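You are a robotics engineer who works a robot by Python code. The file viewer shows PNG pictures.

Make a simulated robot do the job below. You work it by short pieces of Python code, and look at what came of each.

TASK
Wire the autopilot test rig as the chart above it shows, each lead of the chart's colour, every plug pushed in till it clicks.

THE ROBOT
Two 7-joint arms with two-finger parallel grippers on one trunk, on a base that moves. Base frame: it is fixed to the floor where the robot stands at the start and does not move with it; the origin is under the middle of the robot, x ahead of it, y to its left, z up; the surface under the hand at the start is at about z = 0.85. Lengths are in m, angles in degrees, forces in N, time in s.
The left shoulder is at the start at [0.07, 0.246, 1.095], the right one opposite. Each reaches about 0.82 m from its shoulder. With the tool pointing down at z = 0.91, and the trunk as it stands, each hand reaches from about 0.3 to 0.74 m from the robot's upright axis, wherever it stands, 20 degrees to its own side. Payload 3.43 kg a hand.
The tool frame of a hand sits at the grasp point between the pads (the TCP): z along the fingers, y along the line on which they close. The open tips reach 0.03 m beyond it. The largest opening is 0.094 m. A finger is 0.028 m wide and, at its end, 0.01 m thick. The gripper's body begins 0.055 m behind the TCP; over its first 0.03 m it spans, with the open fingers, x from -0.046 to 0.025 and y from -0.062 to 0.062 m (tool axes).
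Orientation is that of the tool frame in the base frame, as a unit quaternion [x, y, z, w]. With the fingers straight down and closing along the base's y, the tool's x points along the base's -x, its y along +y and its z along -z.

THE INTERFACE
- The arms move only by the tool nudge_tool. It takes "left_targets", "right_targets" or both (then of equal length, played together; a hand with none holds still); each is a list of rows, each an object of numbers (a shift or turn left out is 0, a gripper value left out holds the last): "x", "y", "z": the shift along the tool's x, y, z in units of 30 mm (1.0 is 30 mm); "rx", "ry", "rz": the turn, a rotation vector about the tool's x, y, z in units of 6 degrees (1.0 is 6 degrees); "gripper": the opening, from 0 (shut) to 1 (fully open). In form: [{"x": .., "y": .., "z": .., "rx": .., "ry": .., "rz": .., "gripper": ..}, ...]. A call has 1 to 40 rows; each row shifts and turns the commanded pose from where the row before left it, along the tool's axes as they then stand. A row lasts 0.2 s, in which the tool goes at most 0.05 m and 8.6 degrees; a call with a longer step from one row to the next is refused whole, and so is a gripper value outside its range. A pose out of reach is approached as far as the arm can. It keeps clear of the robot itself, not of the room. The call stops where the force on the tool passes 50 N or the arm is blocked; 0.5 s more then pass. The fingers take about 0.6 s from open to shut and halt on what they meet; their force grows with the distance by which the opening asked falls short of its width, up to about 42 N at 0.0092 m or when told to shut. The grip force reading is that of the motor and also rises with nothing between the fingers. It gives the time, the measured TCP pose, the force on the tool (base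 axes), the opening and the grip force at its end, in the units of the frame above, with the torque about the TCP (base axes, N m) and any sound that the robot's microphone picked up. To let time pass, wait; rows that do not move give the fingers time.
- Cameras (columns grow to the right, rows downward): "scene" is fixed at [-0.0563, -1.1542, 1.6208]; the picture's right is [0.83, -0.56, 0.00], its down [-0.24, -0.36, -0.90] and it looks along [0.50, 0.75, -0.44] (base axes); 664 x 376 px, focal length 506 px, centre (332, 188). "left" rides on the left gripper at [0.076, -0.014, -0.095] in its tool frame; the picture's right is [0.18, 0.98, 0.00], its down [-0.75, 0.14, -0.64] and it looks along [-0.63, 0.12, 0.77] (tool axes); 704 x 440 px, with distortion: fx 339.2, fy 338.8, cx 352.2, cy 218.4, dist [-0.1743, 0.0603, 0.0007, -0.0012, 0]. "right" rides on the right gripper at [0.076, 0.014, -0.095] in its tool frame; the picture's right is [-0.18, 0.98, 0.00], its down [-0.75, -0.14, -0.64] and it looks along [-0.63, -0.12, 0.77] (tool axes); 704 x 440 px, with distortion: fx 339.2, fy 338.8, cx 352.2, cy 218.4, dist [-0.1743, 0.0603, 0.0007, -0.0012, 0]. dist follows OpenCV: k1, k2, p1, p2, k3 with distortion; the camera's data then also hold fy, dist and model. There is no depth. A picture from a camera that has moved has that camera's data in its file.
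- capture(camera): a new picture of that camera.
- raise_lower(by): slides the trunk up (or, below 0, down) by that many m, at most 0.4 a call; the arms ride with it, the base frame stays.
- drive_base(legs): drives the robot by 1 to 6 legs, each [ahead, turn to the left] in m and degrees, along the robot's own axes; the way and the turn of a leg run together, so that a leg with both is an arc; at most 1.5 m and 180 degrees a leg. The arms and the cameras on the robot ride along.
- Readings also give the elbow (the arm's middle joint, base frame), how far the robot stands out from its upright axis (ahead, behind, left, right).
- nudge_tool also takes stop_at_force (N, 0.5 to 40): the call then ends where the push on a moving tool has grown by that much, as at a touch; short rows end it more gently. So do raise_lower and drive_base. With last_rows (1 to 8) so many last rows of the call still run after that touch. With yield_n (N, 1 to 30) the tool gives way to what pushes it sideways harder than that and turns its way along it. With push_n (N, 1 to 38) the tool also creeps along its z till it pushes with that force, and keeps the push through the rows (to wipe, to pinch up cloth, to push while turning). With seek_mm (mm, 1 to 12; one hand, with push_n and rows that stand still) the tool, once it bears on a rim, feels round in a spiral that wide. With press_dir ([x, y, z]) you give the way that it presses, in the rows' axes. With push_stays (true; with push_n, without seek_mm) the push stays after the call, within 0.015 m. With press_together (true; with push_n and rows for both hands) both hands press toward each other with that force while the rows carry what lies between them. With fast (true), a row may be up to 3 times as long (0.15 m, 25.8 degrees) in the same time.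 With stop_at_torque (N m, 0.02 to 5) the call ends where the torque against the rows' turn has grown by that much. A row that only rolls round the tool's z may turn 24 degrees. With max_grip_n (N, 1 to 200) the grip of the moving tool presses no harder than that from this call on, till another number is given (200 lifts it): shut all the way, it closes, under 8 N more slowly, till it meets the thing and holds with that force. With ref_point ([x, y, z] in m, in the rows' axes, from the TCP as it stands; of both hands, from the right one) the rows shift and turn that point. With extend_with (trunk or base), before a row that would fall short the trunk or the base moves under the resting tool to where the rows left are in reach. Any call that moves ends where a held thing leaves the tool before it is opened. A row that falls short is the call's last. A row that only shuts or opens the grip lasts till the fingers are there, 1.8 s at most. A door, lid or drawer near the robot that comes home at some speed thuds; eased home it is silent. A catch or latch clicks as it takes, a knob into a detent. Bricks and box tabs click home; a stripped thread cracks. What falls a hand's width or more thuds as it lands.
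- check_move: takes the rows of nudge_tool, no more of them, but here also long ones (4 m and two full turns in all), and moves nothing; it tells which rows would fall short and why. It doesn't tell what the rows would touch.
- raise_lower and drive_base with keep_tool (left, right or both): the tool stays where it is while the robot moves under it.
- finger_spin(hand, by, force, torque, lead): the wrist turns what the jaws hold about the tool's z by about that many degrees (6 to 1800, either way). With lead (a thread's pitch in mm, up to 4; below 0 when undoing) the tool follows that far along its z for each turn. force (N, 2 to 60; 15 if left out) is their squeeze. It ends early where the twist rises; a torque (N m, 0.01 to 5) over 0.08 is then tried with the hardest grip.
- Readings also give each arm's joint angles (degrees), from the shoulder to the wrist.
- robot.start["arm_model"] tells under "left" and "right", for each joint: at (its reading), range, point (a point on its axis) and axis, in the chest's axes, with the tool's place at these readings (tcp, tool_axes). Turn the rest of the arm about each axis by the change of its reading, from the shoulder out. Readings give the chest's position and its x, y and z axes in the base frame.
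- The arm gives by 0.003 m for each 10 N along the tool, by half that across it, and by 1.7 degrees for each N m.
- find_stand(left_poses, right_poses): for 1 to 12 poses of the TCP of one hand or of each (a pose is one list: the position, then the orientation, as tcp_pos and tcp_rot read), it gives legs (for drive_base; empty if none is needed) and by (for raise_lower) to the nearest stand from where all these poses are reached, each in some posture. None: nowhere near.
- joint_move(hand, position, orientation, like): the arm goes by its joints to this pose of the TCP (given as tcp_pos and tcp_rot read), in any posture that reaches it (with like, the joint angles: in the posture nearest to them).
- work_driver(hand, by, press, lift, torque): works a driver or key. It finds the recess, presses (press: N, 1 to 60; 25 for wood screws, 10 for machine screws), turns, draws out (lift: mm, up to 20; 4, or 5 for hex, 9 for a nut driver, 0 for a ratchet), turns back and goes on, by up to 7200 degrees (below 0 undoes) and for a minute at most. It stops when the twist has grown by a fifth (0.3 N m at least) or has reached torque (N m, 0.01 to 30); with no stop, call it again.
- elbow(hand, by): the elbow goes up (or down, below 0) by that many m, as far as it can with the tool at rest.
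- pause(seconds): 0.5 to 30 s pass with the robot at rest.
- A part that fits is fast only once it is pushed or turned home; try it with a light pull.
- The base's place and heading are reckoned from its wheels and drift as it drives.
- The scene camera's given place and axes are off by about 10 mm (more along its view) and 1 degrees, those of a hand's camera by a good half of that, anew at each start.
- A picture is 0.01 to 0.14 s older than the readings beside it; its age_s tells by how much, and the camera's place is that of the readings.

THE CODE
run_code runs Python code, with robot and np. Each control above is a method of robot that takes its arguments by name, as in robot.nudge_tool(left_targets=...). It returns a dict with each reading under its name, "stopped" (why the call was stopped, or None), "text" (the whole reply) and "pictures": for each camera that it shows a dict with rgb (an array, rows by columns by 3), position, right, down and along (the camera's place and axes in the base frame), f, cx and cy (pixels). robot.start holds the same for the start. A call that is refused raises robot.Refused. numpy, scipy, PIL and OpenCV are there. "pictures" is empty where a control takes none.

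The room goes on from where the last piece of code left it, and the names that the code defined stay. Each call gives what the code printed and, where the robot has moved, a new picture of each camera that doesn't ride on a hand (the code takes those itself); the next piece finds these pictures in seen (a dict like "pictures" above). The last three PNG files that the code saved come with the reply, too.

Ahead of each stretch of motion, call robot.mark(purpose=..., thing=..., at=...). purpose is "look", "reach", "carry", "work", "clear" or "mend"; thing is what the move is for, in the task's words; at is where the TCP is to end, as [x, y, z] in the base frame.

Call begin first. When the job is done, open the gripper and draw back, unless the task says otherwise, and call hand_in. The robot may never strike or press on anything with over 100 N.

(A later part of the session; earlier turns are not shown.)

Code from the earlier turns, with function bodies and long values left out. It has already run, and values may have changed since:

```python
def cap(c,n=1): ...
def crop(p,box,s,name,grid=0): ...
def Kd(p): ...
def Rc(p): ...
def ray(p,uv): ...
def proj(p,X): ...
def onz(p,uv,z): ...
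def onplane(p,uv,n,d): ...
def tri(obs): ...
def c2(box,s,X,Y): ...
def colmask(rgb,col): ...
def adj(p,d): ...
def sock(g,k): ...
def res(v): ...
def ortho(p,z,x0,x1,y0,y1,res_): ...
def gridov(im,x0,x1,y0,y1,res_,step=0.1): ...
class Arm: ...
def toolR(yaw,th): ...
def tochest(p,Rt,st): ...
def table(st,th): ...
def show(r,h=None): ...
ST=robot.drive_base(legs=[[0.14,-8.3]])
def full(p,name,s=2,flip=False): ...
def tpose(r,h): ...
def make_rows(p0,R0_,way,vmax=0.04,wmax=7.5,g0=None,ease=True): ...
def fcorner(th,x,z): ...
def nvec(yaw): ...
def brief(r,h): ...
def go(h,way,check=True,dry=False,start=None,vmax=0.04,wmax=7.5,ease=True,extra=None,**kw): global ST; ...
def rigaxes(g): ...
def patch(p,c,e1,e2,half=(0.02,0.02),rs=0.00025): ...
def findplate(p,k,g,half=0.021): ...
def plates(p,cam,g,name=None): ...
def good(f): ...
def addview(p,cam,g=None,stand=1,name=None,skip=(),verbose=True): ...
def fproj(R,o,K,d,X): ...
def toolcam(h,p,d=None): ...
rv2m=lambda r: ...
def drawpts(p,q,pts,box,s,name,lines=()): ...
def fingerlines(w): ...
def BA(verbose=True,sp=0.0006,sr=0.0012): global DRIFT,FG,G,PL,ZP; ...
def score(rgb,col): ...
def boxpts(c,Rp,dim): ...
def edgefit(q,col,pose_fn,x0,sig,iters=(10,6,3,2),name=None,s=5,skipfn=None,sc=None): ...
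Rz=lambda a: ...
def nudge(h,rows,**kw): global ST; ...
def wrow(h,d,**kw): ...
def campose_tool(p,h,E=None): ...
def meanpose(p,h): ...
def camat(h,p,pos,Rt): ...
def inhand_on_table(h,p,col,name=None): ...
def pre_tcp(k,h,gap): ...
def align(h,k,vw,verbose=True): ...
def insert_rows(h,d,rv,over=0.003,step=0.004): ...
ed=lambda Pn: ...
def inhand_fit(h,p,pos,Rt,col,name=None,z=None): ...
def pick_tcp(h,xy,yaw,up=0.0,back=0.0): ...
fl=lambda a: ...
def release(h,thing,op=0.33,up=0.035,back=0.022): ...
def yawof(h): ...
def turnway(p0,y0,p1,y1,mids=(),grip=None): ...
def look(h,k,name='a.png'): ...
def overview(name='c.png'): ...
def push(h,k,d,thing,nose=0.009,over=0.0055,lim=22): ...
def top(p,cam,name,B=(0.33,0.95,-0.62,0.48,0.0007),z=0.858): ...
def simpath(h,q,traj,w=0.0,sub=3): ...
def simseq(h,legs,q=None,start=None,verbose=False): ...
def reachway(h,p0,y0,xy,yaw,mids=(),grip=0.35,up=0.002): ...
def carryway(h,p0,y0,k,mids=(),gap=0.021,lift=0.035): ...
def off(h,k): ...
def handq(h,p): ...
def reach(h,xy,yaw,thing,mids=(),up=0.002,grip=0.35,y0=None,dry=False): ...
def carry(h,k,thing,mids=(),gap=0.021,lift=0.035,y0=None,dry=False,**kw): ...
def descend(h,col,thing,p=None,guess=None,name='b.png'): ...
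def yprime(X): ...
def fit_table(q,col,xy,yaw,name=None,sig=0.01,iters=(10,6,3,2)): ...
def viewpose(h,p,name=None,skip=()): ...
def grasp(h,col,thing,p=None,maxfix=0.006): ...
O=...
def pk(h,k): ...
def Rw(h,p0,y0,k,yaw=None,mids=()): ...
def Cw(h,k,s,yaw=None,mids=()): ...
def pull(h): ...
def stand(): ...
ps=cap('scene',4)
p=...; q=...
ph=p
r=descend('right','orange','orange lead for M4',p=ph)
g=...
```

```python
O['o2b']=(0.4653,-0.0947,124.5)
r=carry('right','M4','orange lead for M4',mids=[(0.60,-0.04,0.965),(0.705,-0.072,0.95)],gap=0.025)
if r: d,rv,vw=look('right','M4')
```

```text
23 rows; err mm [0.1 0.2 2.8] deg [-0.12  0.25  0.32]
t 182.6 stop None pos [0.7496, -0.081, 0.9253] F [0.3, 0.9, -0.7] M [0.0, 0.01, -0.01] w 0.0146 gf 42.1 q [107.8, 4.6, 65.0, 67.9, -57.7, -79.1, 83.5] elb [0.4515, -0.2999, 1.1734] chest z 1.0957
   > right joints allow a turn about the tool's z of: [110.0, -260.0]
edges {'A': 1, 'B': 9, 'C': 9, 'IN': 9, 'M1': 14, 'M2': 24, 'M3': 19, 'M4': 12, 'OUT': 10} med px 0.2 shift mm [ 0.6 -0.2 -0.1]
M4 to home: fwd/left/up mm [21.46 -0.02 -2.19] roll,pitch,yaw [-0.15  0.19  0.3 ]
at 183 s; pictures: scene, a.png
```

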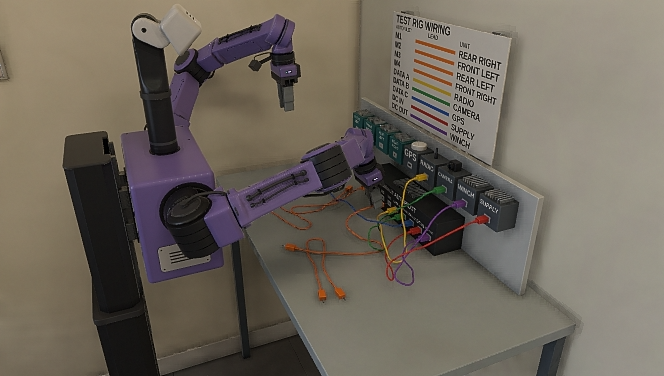

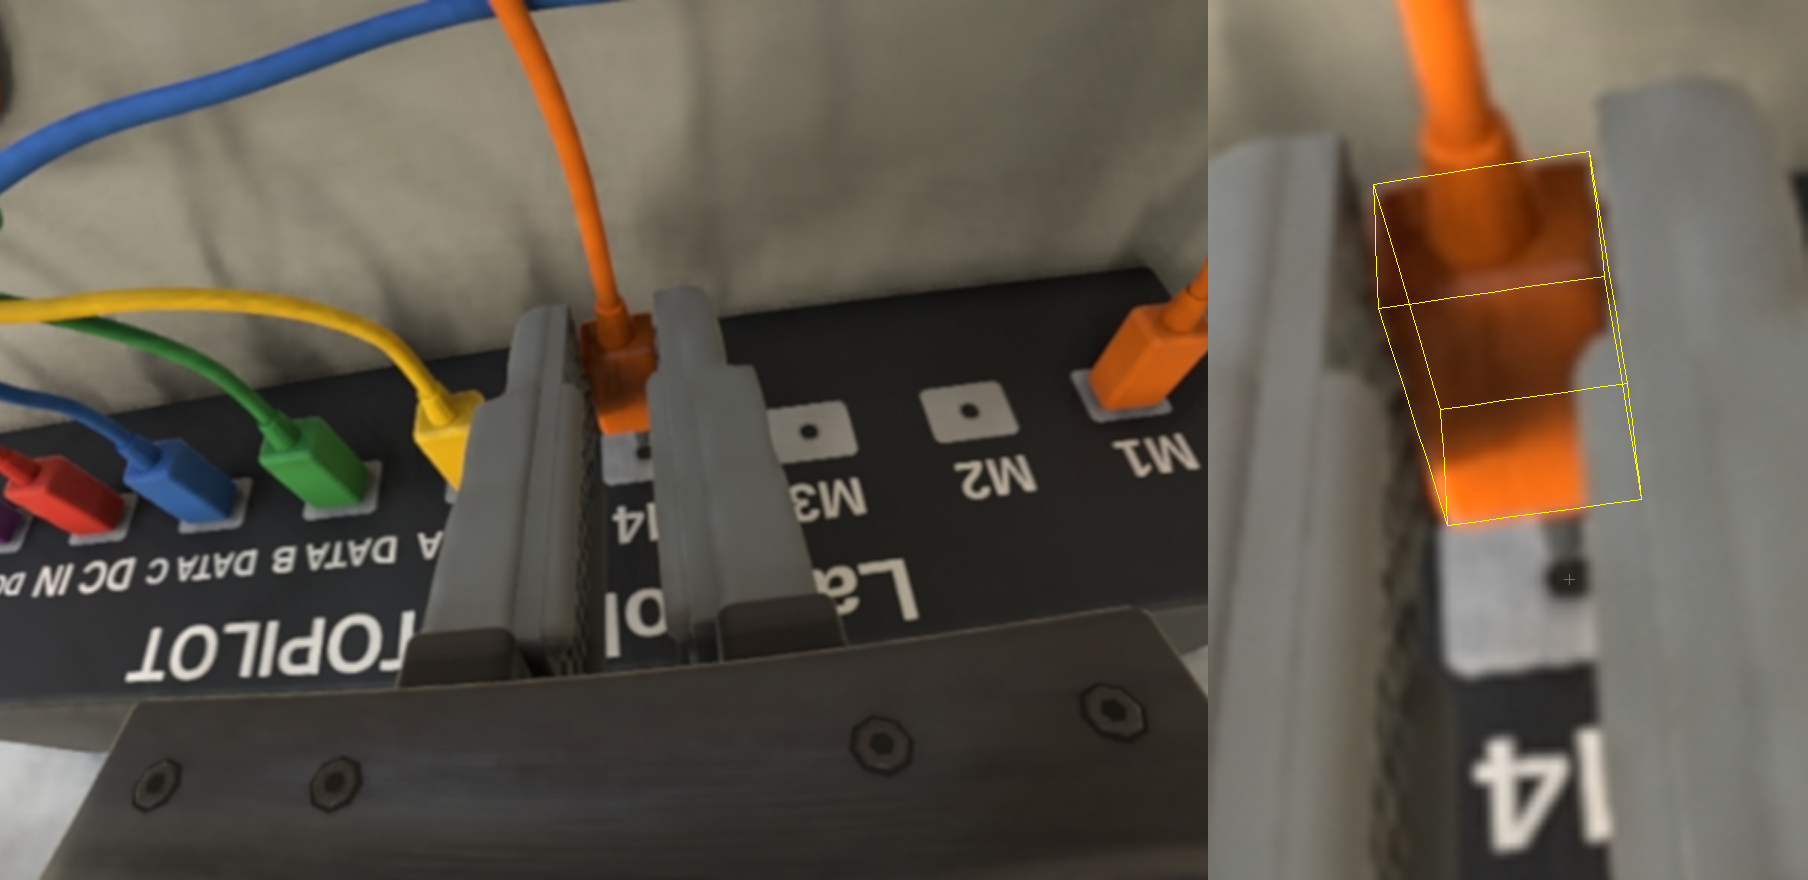

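```python
s=push('right','M4',d,'orange plug into M4',nose=0.013)
print(s); d2,rv,vw=look('right','M4')
```

```text
t 185.5 stop None pos [0.7702, -0.0834, 0.9227] F [-15.9, -1.5, 2.0] M [-0.07, 0.32, -0.12] w 0.0146 gf 42.4 q [105.1, 0.7, 65.0, 58.0, -55.4, -80.5, 78.6] elb [0.4577, -0.2807, 1.1556] chest z 1.0953
   > right joints allow a turn about the tool's z of: [120.0, -250.0]
   > heard: snap
moved mm [20.7  0.6 -2.6] wanted [21.5 -0.  -2.2]
t 186.4 stop None pos [0.7703, -0.0844, 0.9236] F [1.2, -1.2, 3.3] M [-0.01, -0.07, -0.05] w 0.0146 gf 42.1 q [104.9, 2.2, 66.2, 60.7, -58.2, -80.2, 80.6] elb [0.4604, -0.286, 1.1598] chest z 1.0978
   > right joints allow a turn about the tool's z of: [110.0, -260.0]
pull N 1.4 gave mm -0.2
True
edges {'A': 7, 'B': 10, 'C': 10, 'IN': 9, 'M1': 14, 'M2': 24, 'M3': 24, 'M4': 1, 'OUT': 7} med px 0.17 shift mm [-0.3  0.2 -0.1]
M4 to home: fwd/left/up mm [ 0.92  0.06 -0.81] roll,pitch,yaw [-0.15 -0.25 -0.24]
at 186 s; pictures: scene, a.png
```

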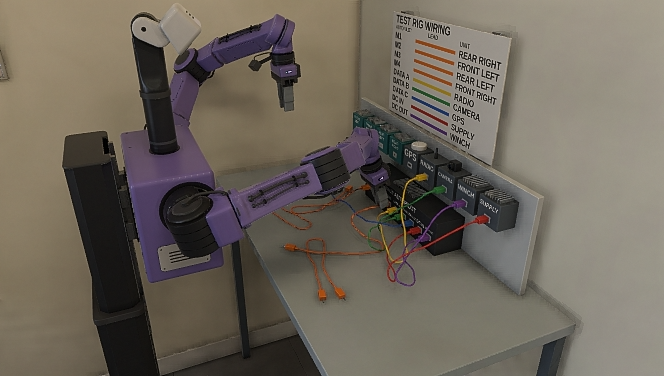

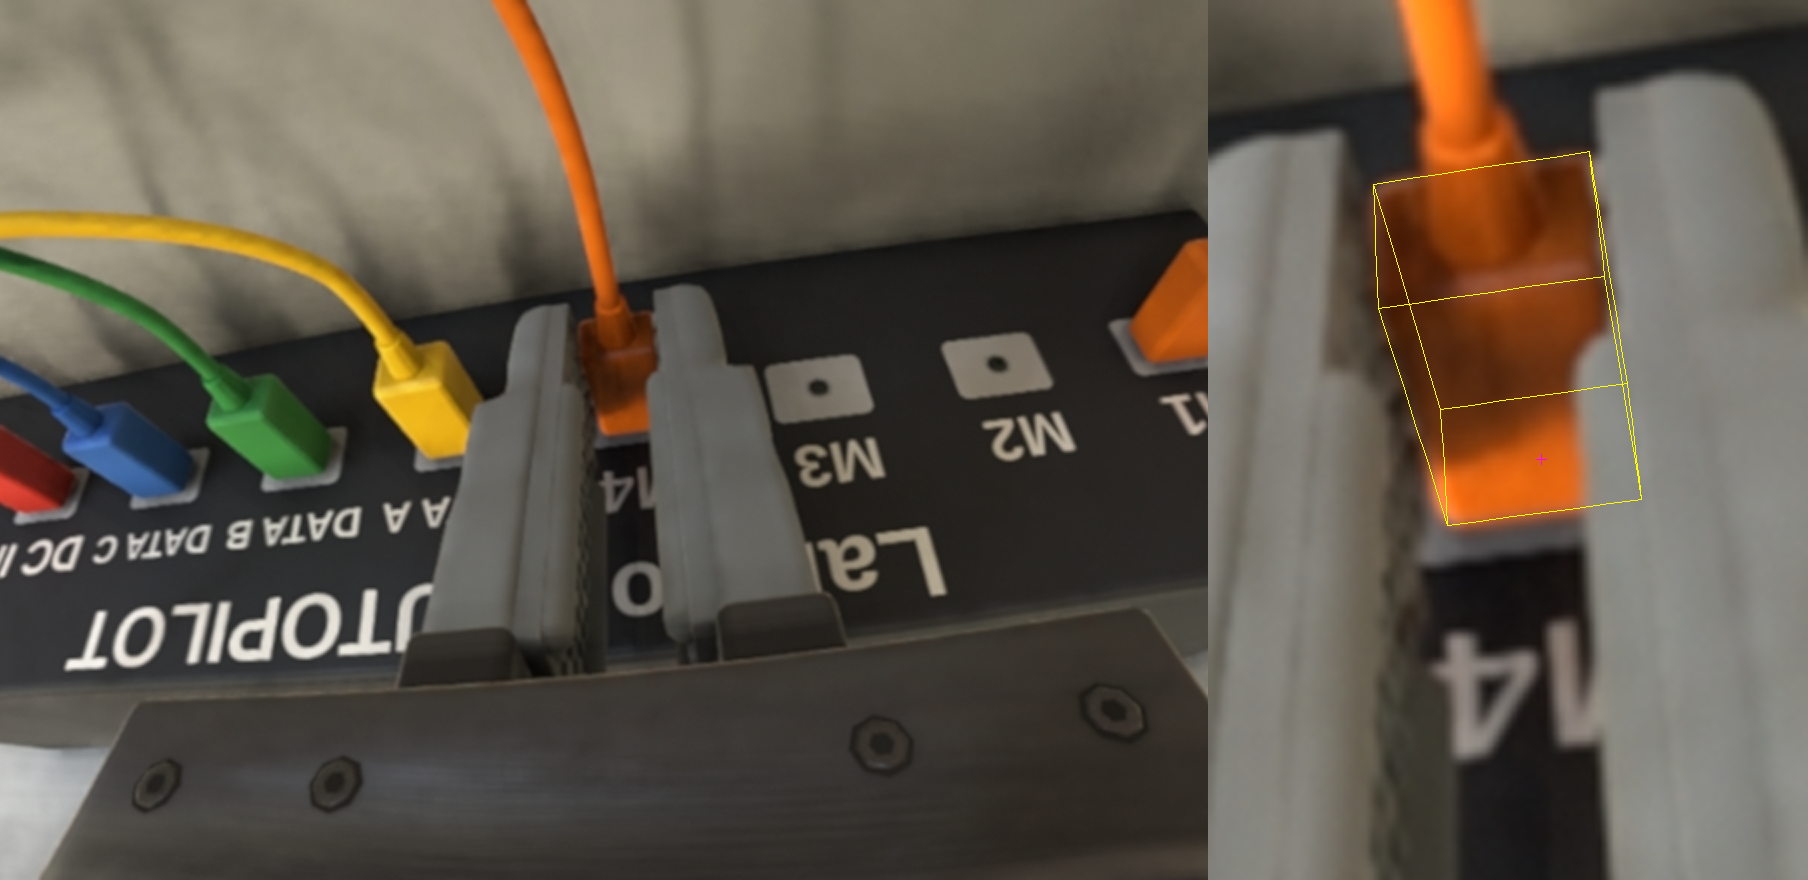

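```python
import dis
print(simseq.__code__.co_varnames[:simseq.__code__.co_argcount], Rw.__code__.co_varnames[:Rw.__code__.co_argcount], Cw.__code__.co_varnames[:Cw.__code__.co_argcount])
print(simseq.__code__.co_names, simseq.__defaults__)
DZ=0
pR=tpose(ST,'right')[0]
for key in('o1b','o1a'):
    print('right',key)
    simseq('right',[Rw('right',pR+[-0.022,0,0.035],-8.2,key,O[key][2],[(0.62,-0.15,1.02)]),Cw('right',key,'M3',O[key][2],[(0.58,-0.12,0.98),(0.705,-0.035,0.95)])])
for DZ in(0,0.08):
  for key in('o1b','o1a'):
    print('left',key,DZ)
    simseq('left',[Rw('left',tpose(ST,'left')[0]+[0,0,DZ],-8,key,O[key][2],[(0.52,-0.15,1.02)]),Cw('left',key,'M3',O[key][2],[(0.58,-0.12,0.98),(0.705,-0.035,0.95)])])
DZ=0
```

```text
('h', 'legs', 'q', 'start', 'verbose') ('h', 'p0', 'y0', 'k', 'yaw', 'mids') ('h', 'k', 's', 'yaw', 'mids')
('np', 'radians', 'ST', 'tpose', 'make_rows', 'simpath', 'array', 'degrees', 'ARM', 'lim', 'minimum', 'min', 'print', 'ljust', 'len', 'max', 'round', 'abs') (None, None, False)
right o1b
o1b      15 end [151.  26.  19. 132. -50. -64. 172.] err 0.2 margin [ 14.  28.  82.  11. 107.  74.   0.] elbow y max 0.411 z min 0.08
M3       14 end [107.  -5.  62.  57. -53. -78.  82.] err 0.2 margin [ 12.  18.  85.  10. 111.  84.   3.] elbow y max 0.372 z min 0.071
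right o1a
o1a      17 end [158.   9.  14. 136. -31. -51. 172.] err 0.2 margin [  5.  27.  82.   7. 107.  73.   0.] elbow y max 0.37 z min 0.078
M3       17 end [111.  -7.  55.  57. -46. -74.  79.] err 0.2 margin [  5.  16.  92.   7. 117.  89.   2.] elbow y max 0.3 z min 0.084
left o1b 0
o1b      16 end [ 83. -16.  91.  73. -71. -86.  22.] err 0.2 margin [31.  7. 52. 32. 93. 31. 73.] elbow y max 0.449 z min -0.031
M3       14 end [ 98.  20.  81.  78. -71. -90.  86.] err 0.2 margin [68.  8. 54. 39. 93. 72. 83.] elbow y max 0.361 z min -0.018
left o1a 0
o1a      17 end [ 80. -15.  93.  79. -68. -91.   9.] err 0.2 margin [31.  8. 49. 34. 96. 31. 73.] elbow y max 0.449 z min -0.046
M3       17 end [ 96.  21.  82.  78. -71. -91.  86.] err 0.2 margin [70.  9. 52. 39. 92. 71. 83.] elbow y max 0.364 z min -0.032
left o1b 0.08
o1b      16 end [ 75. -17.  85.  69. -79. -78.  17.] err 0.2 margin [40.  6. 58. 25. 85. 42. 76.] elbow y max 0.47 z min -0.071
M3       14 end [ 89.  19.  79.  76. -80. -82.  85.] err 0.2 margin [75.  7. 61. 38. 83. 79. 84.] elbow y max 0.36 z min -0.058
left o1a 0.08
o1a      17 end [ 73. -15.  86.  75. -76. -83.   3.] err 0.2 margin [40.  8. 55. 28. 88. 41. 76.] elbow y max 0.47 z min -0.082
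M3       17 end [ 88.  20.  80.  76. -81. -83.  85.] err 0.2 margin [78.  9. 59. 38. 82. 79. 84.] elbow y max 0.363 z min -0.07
at 186 s; pictures: none, as the robot has not moved
```

```python
release('right','orange lead at M4')
pl=cap('left',3);top(pl,'left','c.png',B=(0.55,0.87,-0.35,0.32,0.0005))
r=reach('right',O['o1b'][:2],-100,'orange lead for M3',mids=[(0.62,-0.14,1.0)],up=0.04)
if r:
    p=cap('right',3);full(p,'a.png')
    q=top(p,'right','b.png',B=(0.36,0.70,-0.48,-0.1,0.0004))
```

```text
t 188.0 stop None pos [0.747, -0.0808, 0.9565] F [-1.4, 0.7, -0.7] M [-0.02, 0.0, 0.02] w 0.0308 gf 0.0 q [110.5, 5.0, 66.3, 68.0, -54.6, -82.2, 84.2] elb [0.4479, -0.3003, 1.1861] chest z 1.0977
   > right joints allow a turn about the tool's z of: [110.0, -260.0]
14 rows; err mm [-0.3 -0.7  0.4] deg [-0.14 -0.08  0.07]
t 191.2 stop None pos [0.4707, -0.312, 0.9254] F [0.6, 0.2, 0.4] M [-0.03, 0.0, 0.02] w 0.0326 gf 0.1 q [156.3, 31.8, 22.7, 132.7, -43.7, -75.4, 172.6] elb [0.2792, -0.422, 1.3143] chest z 1.0937
   > right joints allow a turn about the tool's z of: [60.0, -360.0]
at 191 s; pictures: scene, c.png, a.png, b.png
```

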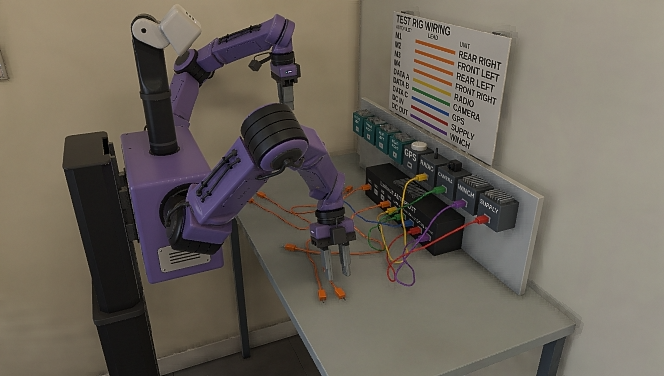

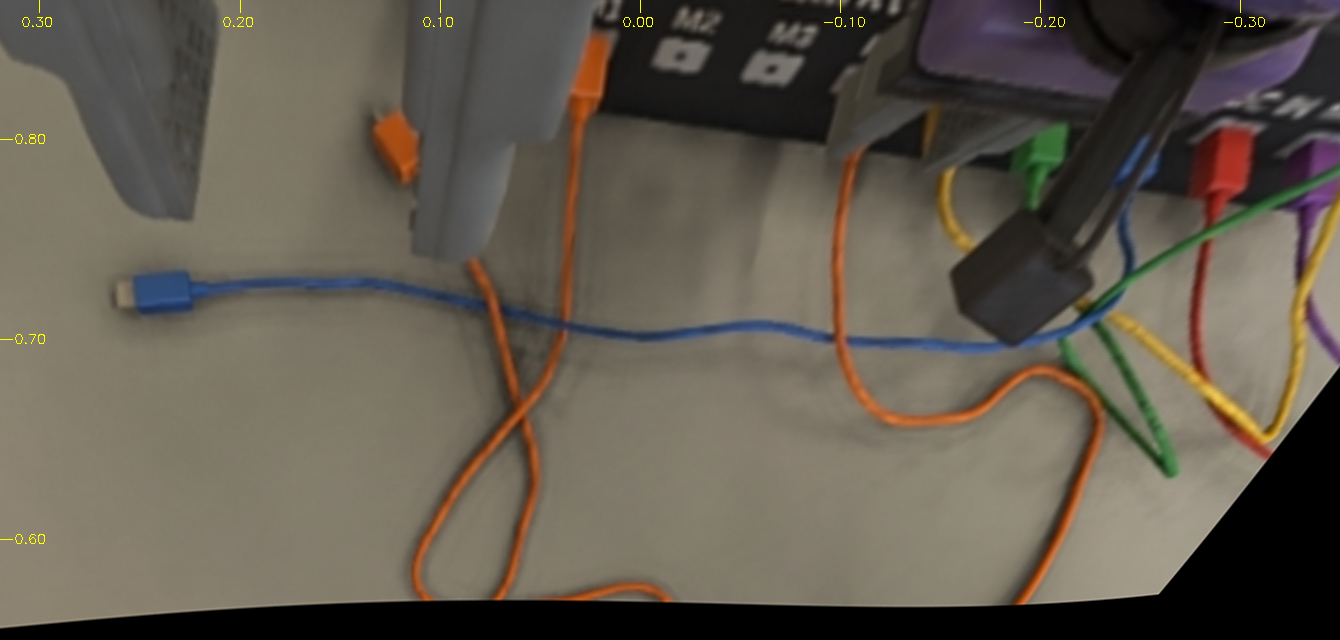

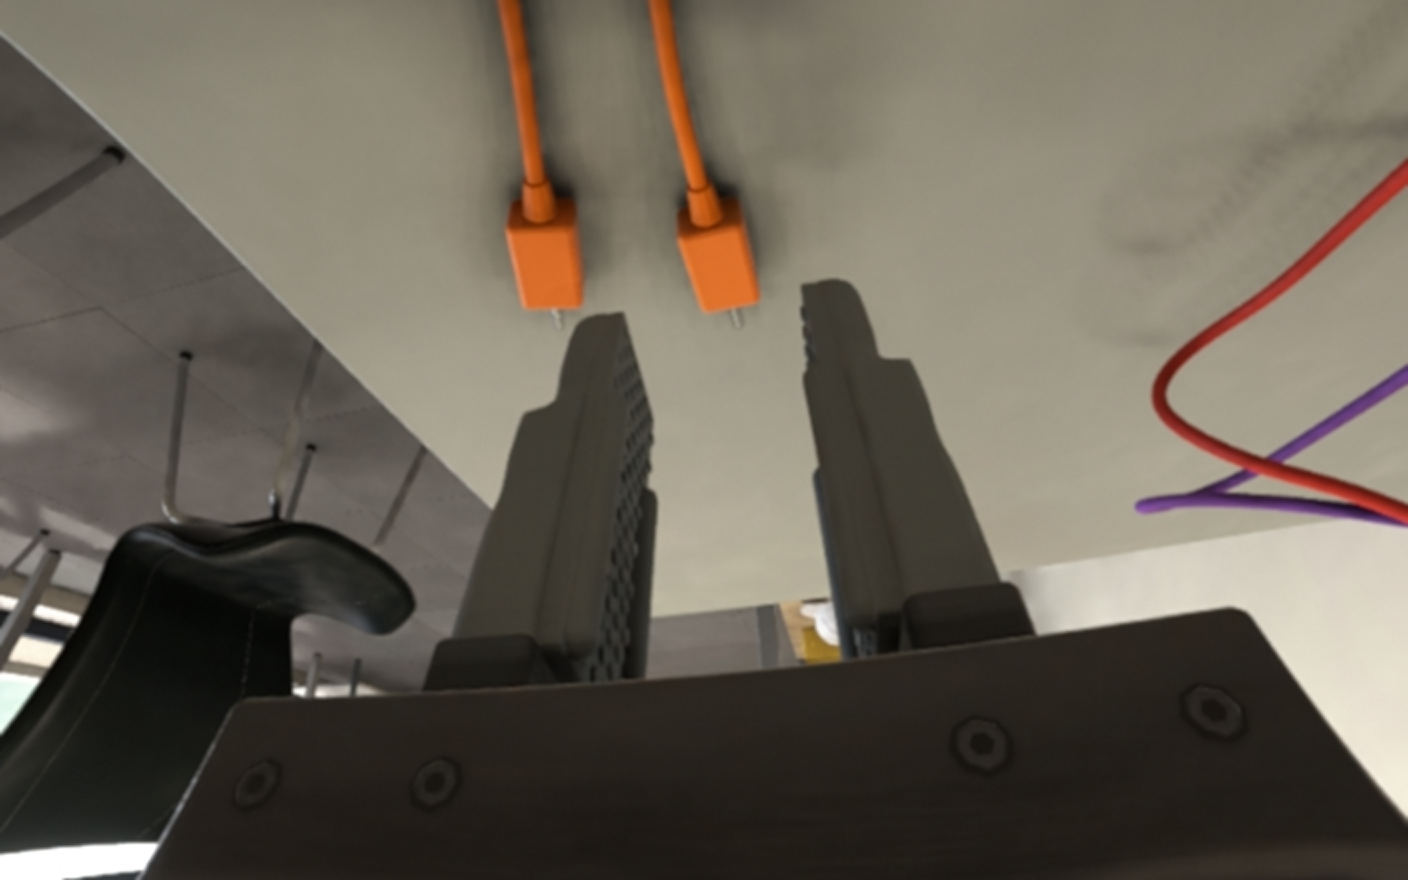

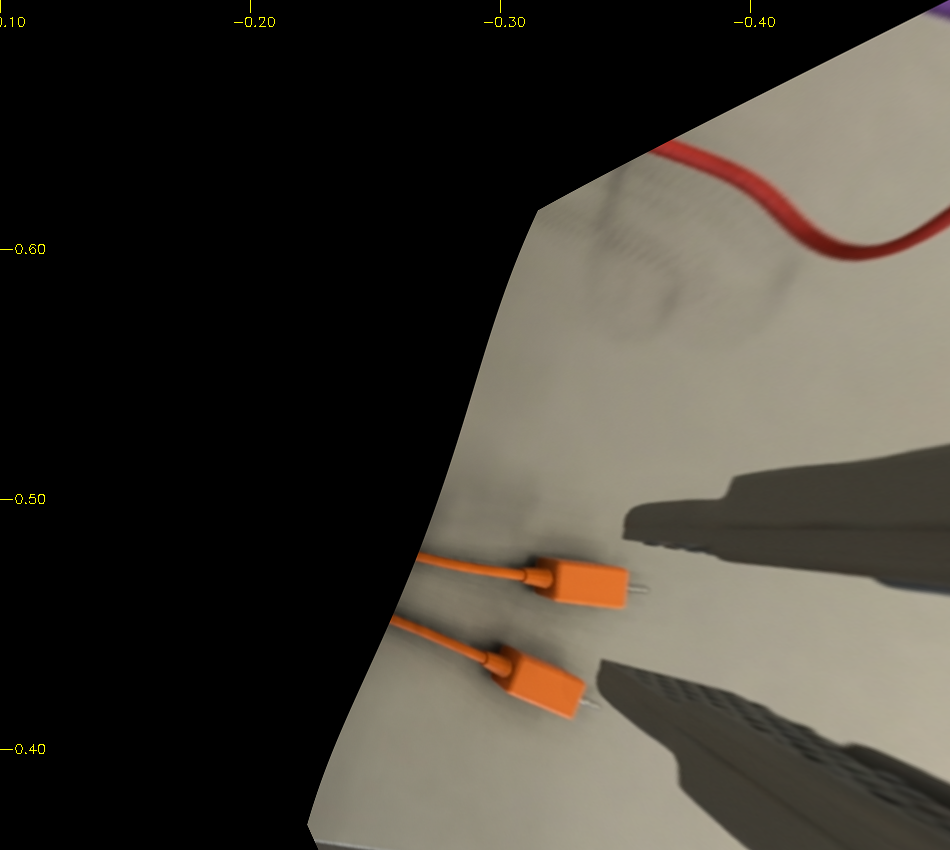

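```python
x=fit_table(q,'orange',(0.428,-0.312),-118,None,iters=(5,3,2));print('o1a',x[:3]);O['o1a']=tuple(x[0])
r=descend('right','orange','orange lead for M3',p=p)
if r: g=grasp('right','orange','orange lead for M3')
if r and g is not None: full(g,'a.png')
```

```text
o1a (array([   0.4289,   -0.3133, -112.2948]), 0.21294090207606864, 44)
plug [  0.4678  -0.3304 -96.53  ] 0.19 43
4 rows; err mm [1.8 0.4 1.3] deg [-0.18 -0.01 -0.36]
t 192.4 stop None pos [0.4712, -0.3161, 0.8866] F [0.2, -0.7, 0.1] M [0.0, 0.04, -0.04] w 0.0326 gf 0.0 q [153.0, 23.3, 17.3, 133.2, -50.0, -60.9, 167.2] elb [0.3073, -0.3871, 1.3227] chest z 1.0959
   > right joints allow a turn about the tool's z of: [60.0, -360.0]
plug [  0.4689  -0.3294 -96.8558] res 0.17 49 fix mm [-0.4  0.7 -1.2] dyaw 0.0
t 193.6 stop None pos [0.4699, -0.3169, 0.8841] F [-0.7, 0.0, 0.7] M [0.0, 0.01, -0.01] w 0.0148 gf 41.6 q [153.5, 21.7, 16.8, 133.4, -49.5, -59.1, 165.8] elb [0.3046, -0.3822, 1.3249] chest z 1.0938
   > right joints allow a turn about the tool's z of: [60.0, -360.0]
in hand (fwd,left,up) mm [ 13.9  -0.3 -25.2] rot [ 0.04  0.22 -0.78] L,W [26.2 14.1] res 0.34 38
at 194 s; pictures: scene, b.png, a.png
```

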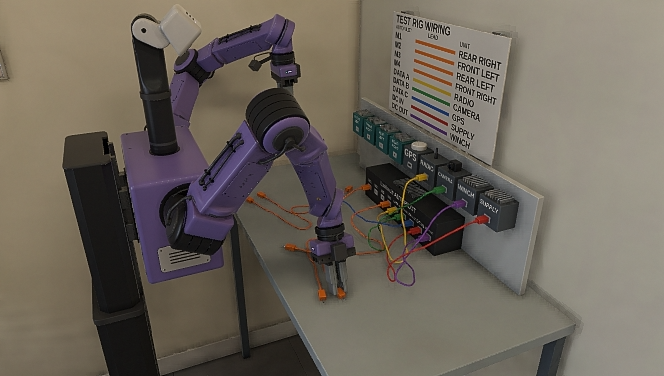

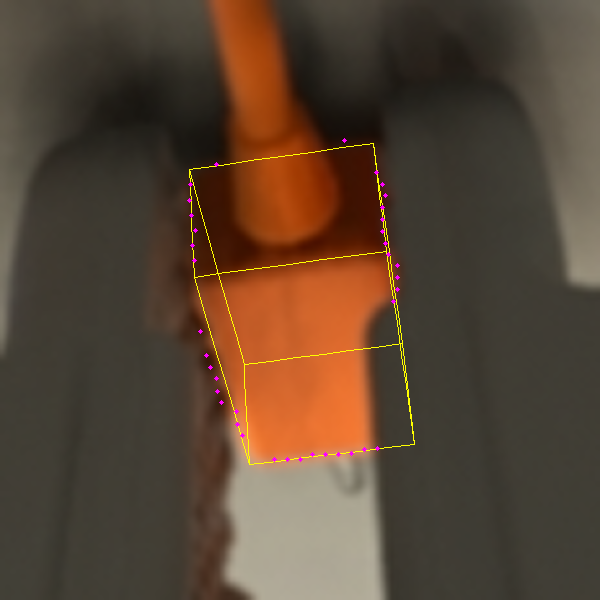

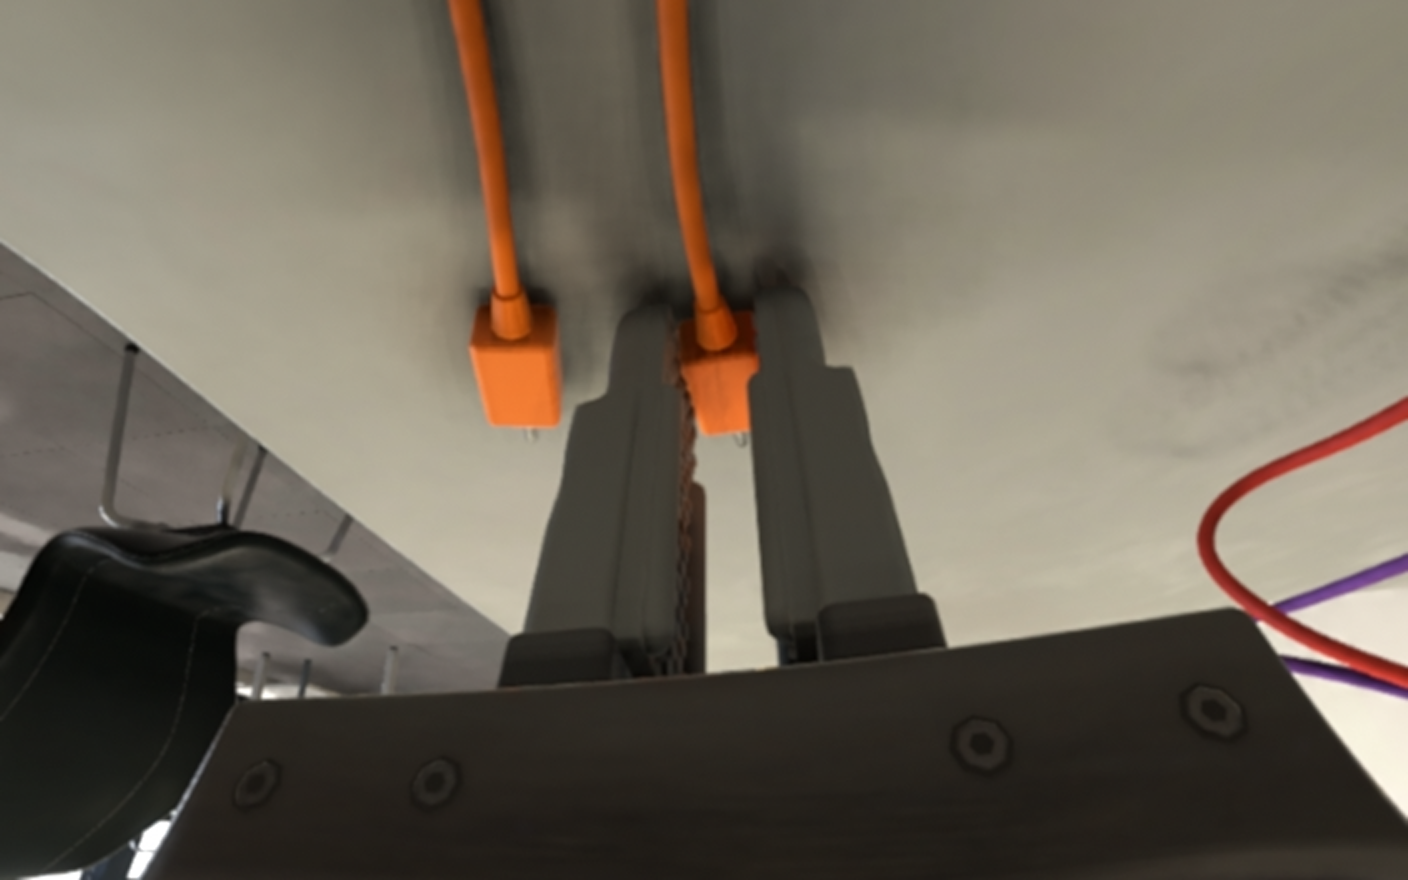

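```python
r=carry('right','M3','orange lead for M3',mids=[(0.575,-0.165,0.955),(0.71,-0.036,0.948)],gap=0.025,vmax=0.024)
if r:
    d,rv,vw=look('right','M3')
    ps=cap('scene',4);crop(ps,(220,160,480,320),5,'b.png',False)
```

```text
21 rows; err mm [0.2 1.8 1.6] deg [-0.07  0.01 -0.14]
t 198.3 stop None pos [0.7553, -0.0378, 0.9242] F [0.9, 0.3, -0.1] M [-0.02, 0.0, 0.01] w 0.0148 gf 41.7 q [110.0, -6.0, 58.4, 58.7, -49.1, -76.1, 81.4] elb [0.4515, -0.2451, 1.1805] chest z 1.0955
   > right joints allow a turn about the tool's z of: [100.0, -260.0]
edges {'A': 9, 'B': 9, 'C': 9, 'IN': 10, 'M1': 7, 'M2': 17, 'M3': 13, 'M4': 3} med px 0.15 shift mm [ 1.1  0.3 -0. ]
M3 to home: fwd/left/up mm [20.88 -1.69 -1.69] roll,pitch,yaw [-0.14  0.01 -0.21]
at 198 s; pictures: scene, a.png, b.png
```

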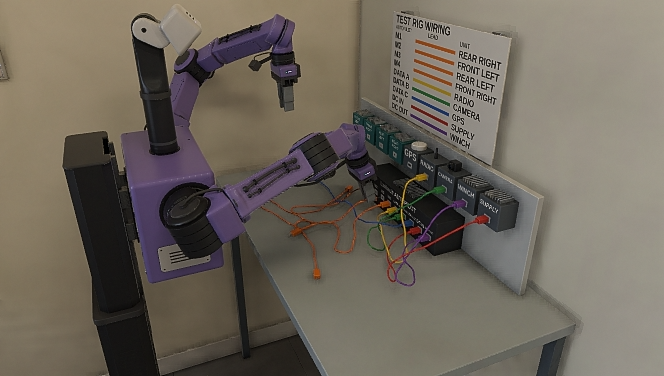

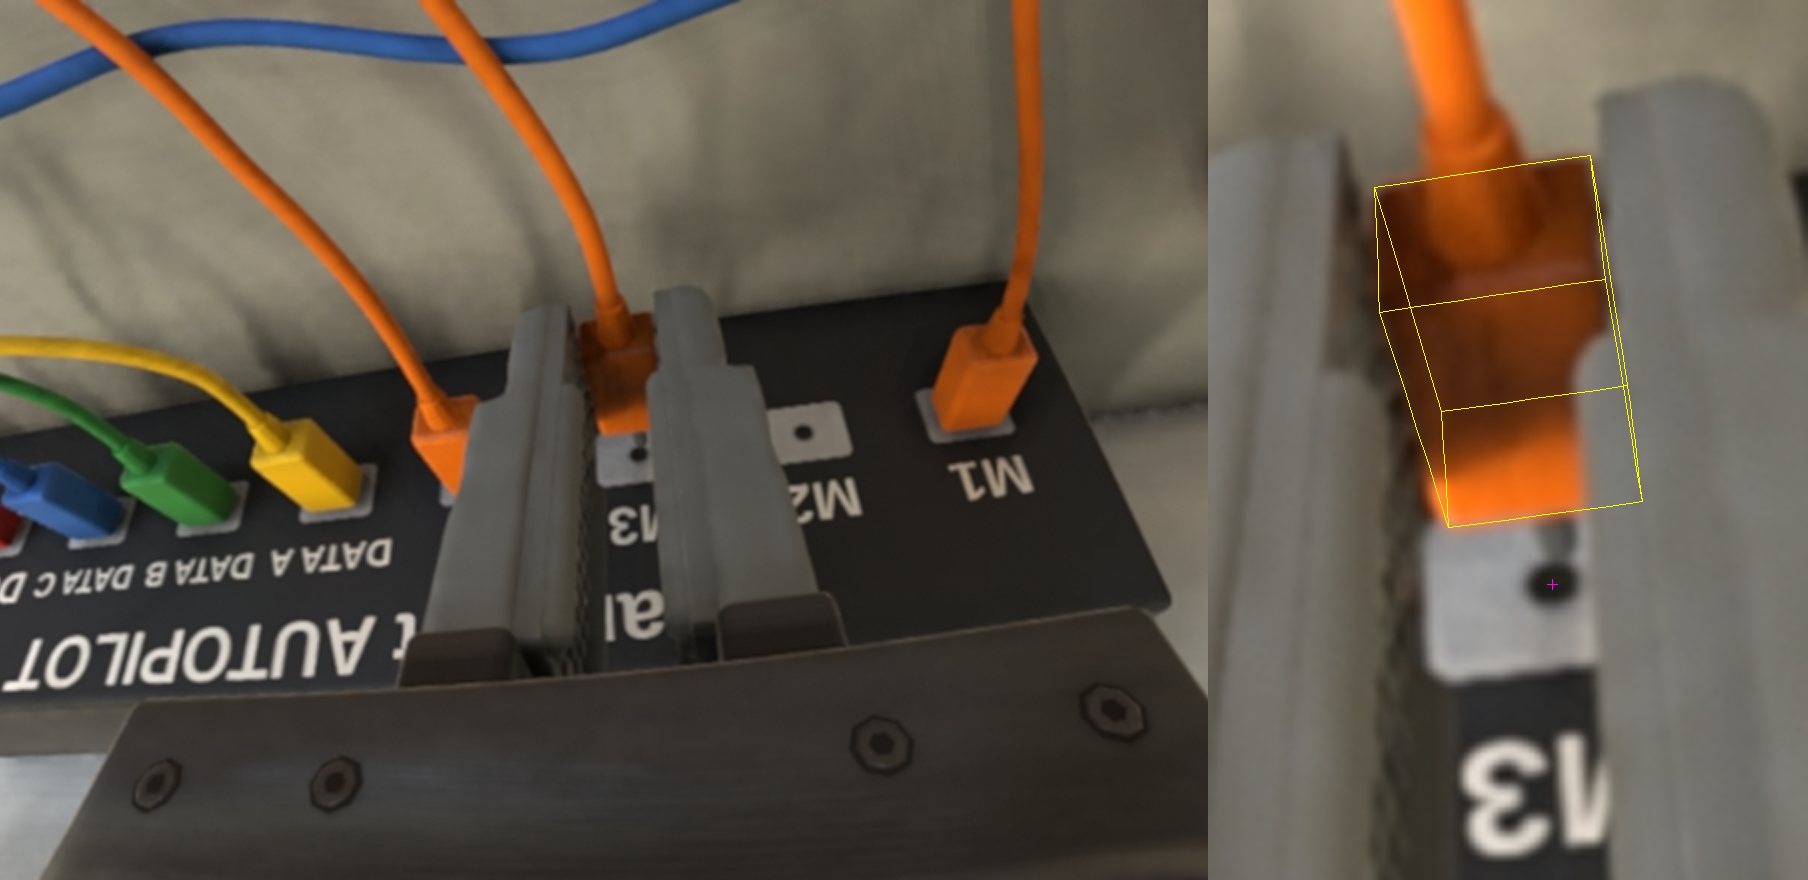

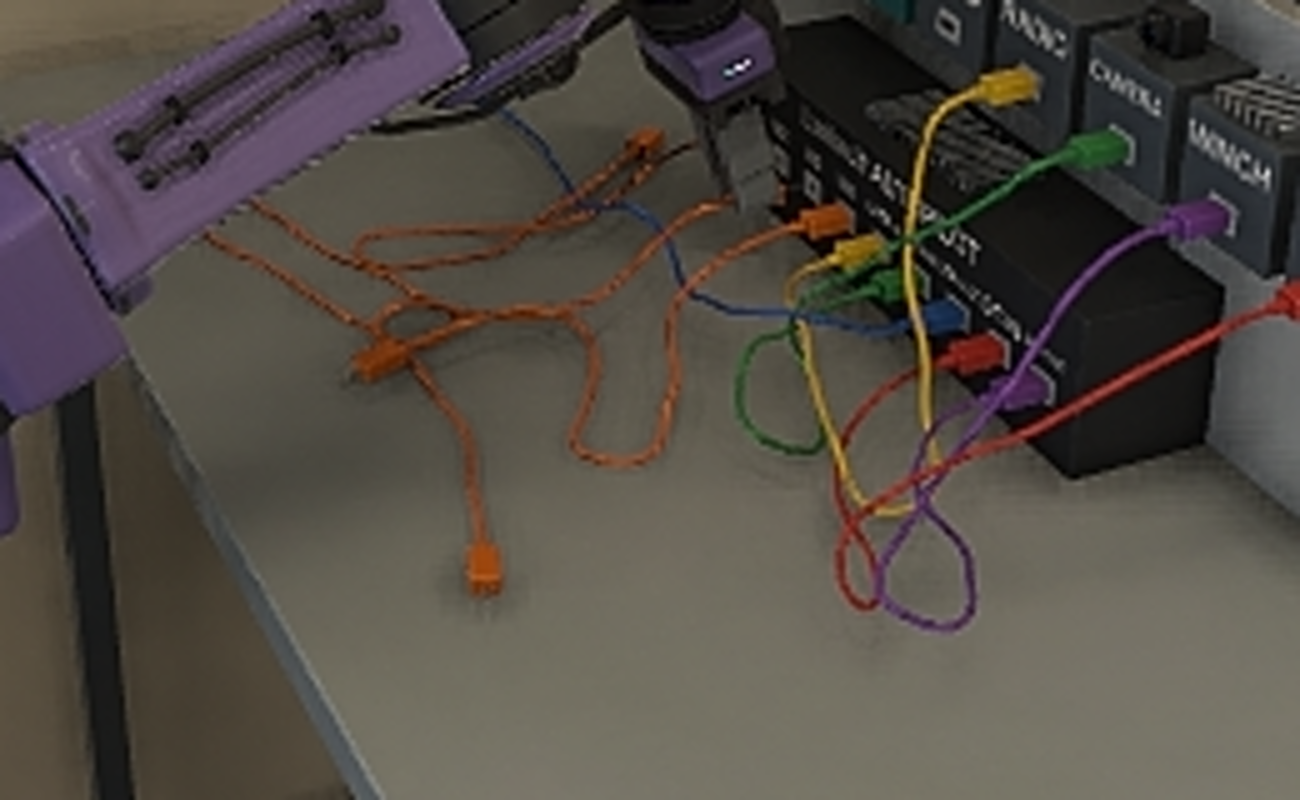

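```python
s=push('right','M3',d,'orange plug into M3',nose=0.013)
print(s); d2,rv,vw=look('right','M3')
ps=cap('scene',4);top(ps,'scene','b.png',B=(0.36,0.85,-0.40,0.32,0.0005))
```

```text
t 201.4 stop None pos [0.7768, -0.0426, 0.9222] F [-12.8, 1.5, 0.0] M [0.06, 0.34, 0.01] w 0.0148 gf 42.3 q [106.1, -9.2, 58.7, 48.1, -46.8, -78.5, 75.6] elb [0.4545, -0.2327, 1.1553] chest z 1.0946
   > right joints allow a turn about the tool's z of: [110.0, -250.0]
   > heard: snap
moved mm [22.  -1.7 -2. ] wanted [20.9 -1.7 -1.7]
t 202.2 stop None pos [0.7764, -0.0425, 0.9217] F [1.5, 2.5, 2.4] M [0.04, -0.08, 0.05] w 0.0148 gf 42.5 q [107.1, -8.5, 58.1, 50.6, -47.7, -77.0, 76.7] elb [0.4524, -0.2339, 1.164] chest z 1.0947
   > right joints allow a turn about the tool's z of: [110.0, -250.0]
pull N 1.1 gave mm 0.4
True
edges {'A': 10, 'B': 9, 'C': 9, 'IN': 7, 'M1': 1, 'M2': 24, 'M4': 8} med px 0.17 shift mm [ 1.  -0.1 -0.1]
M3 to home: fwd/left/up mm [-0.62 -0.08  0.05] roll,pitch,yaw [ 0.06 -0.21 -0.08]
at 202 s; pictures: scene, a.png, b.png
```

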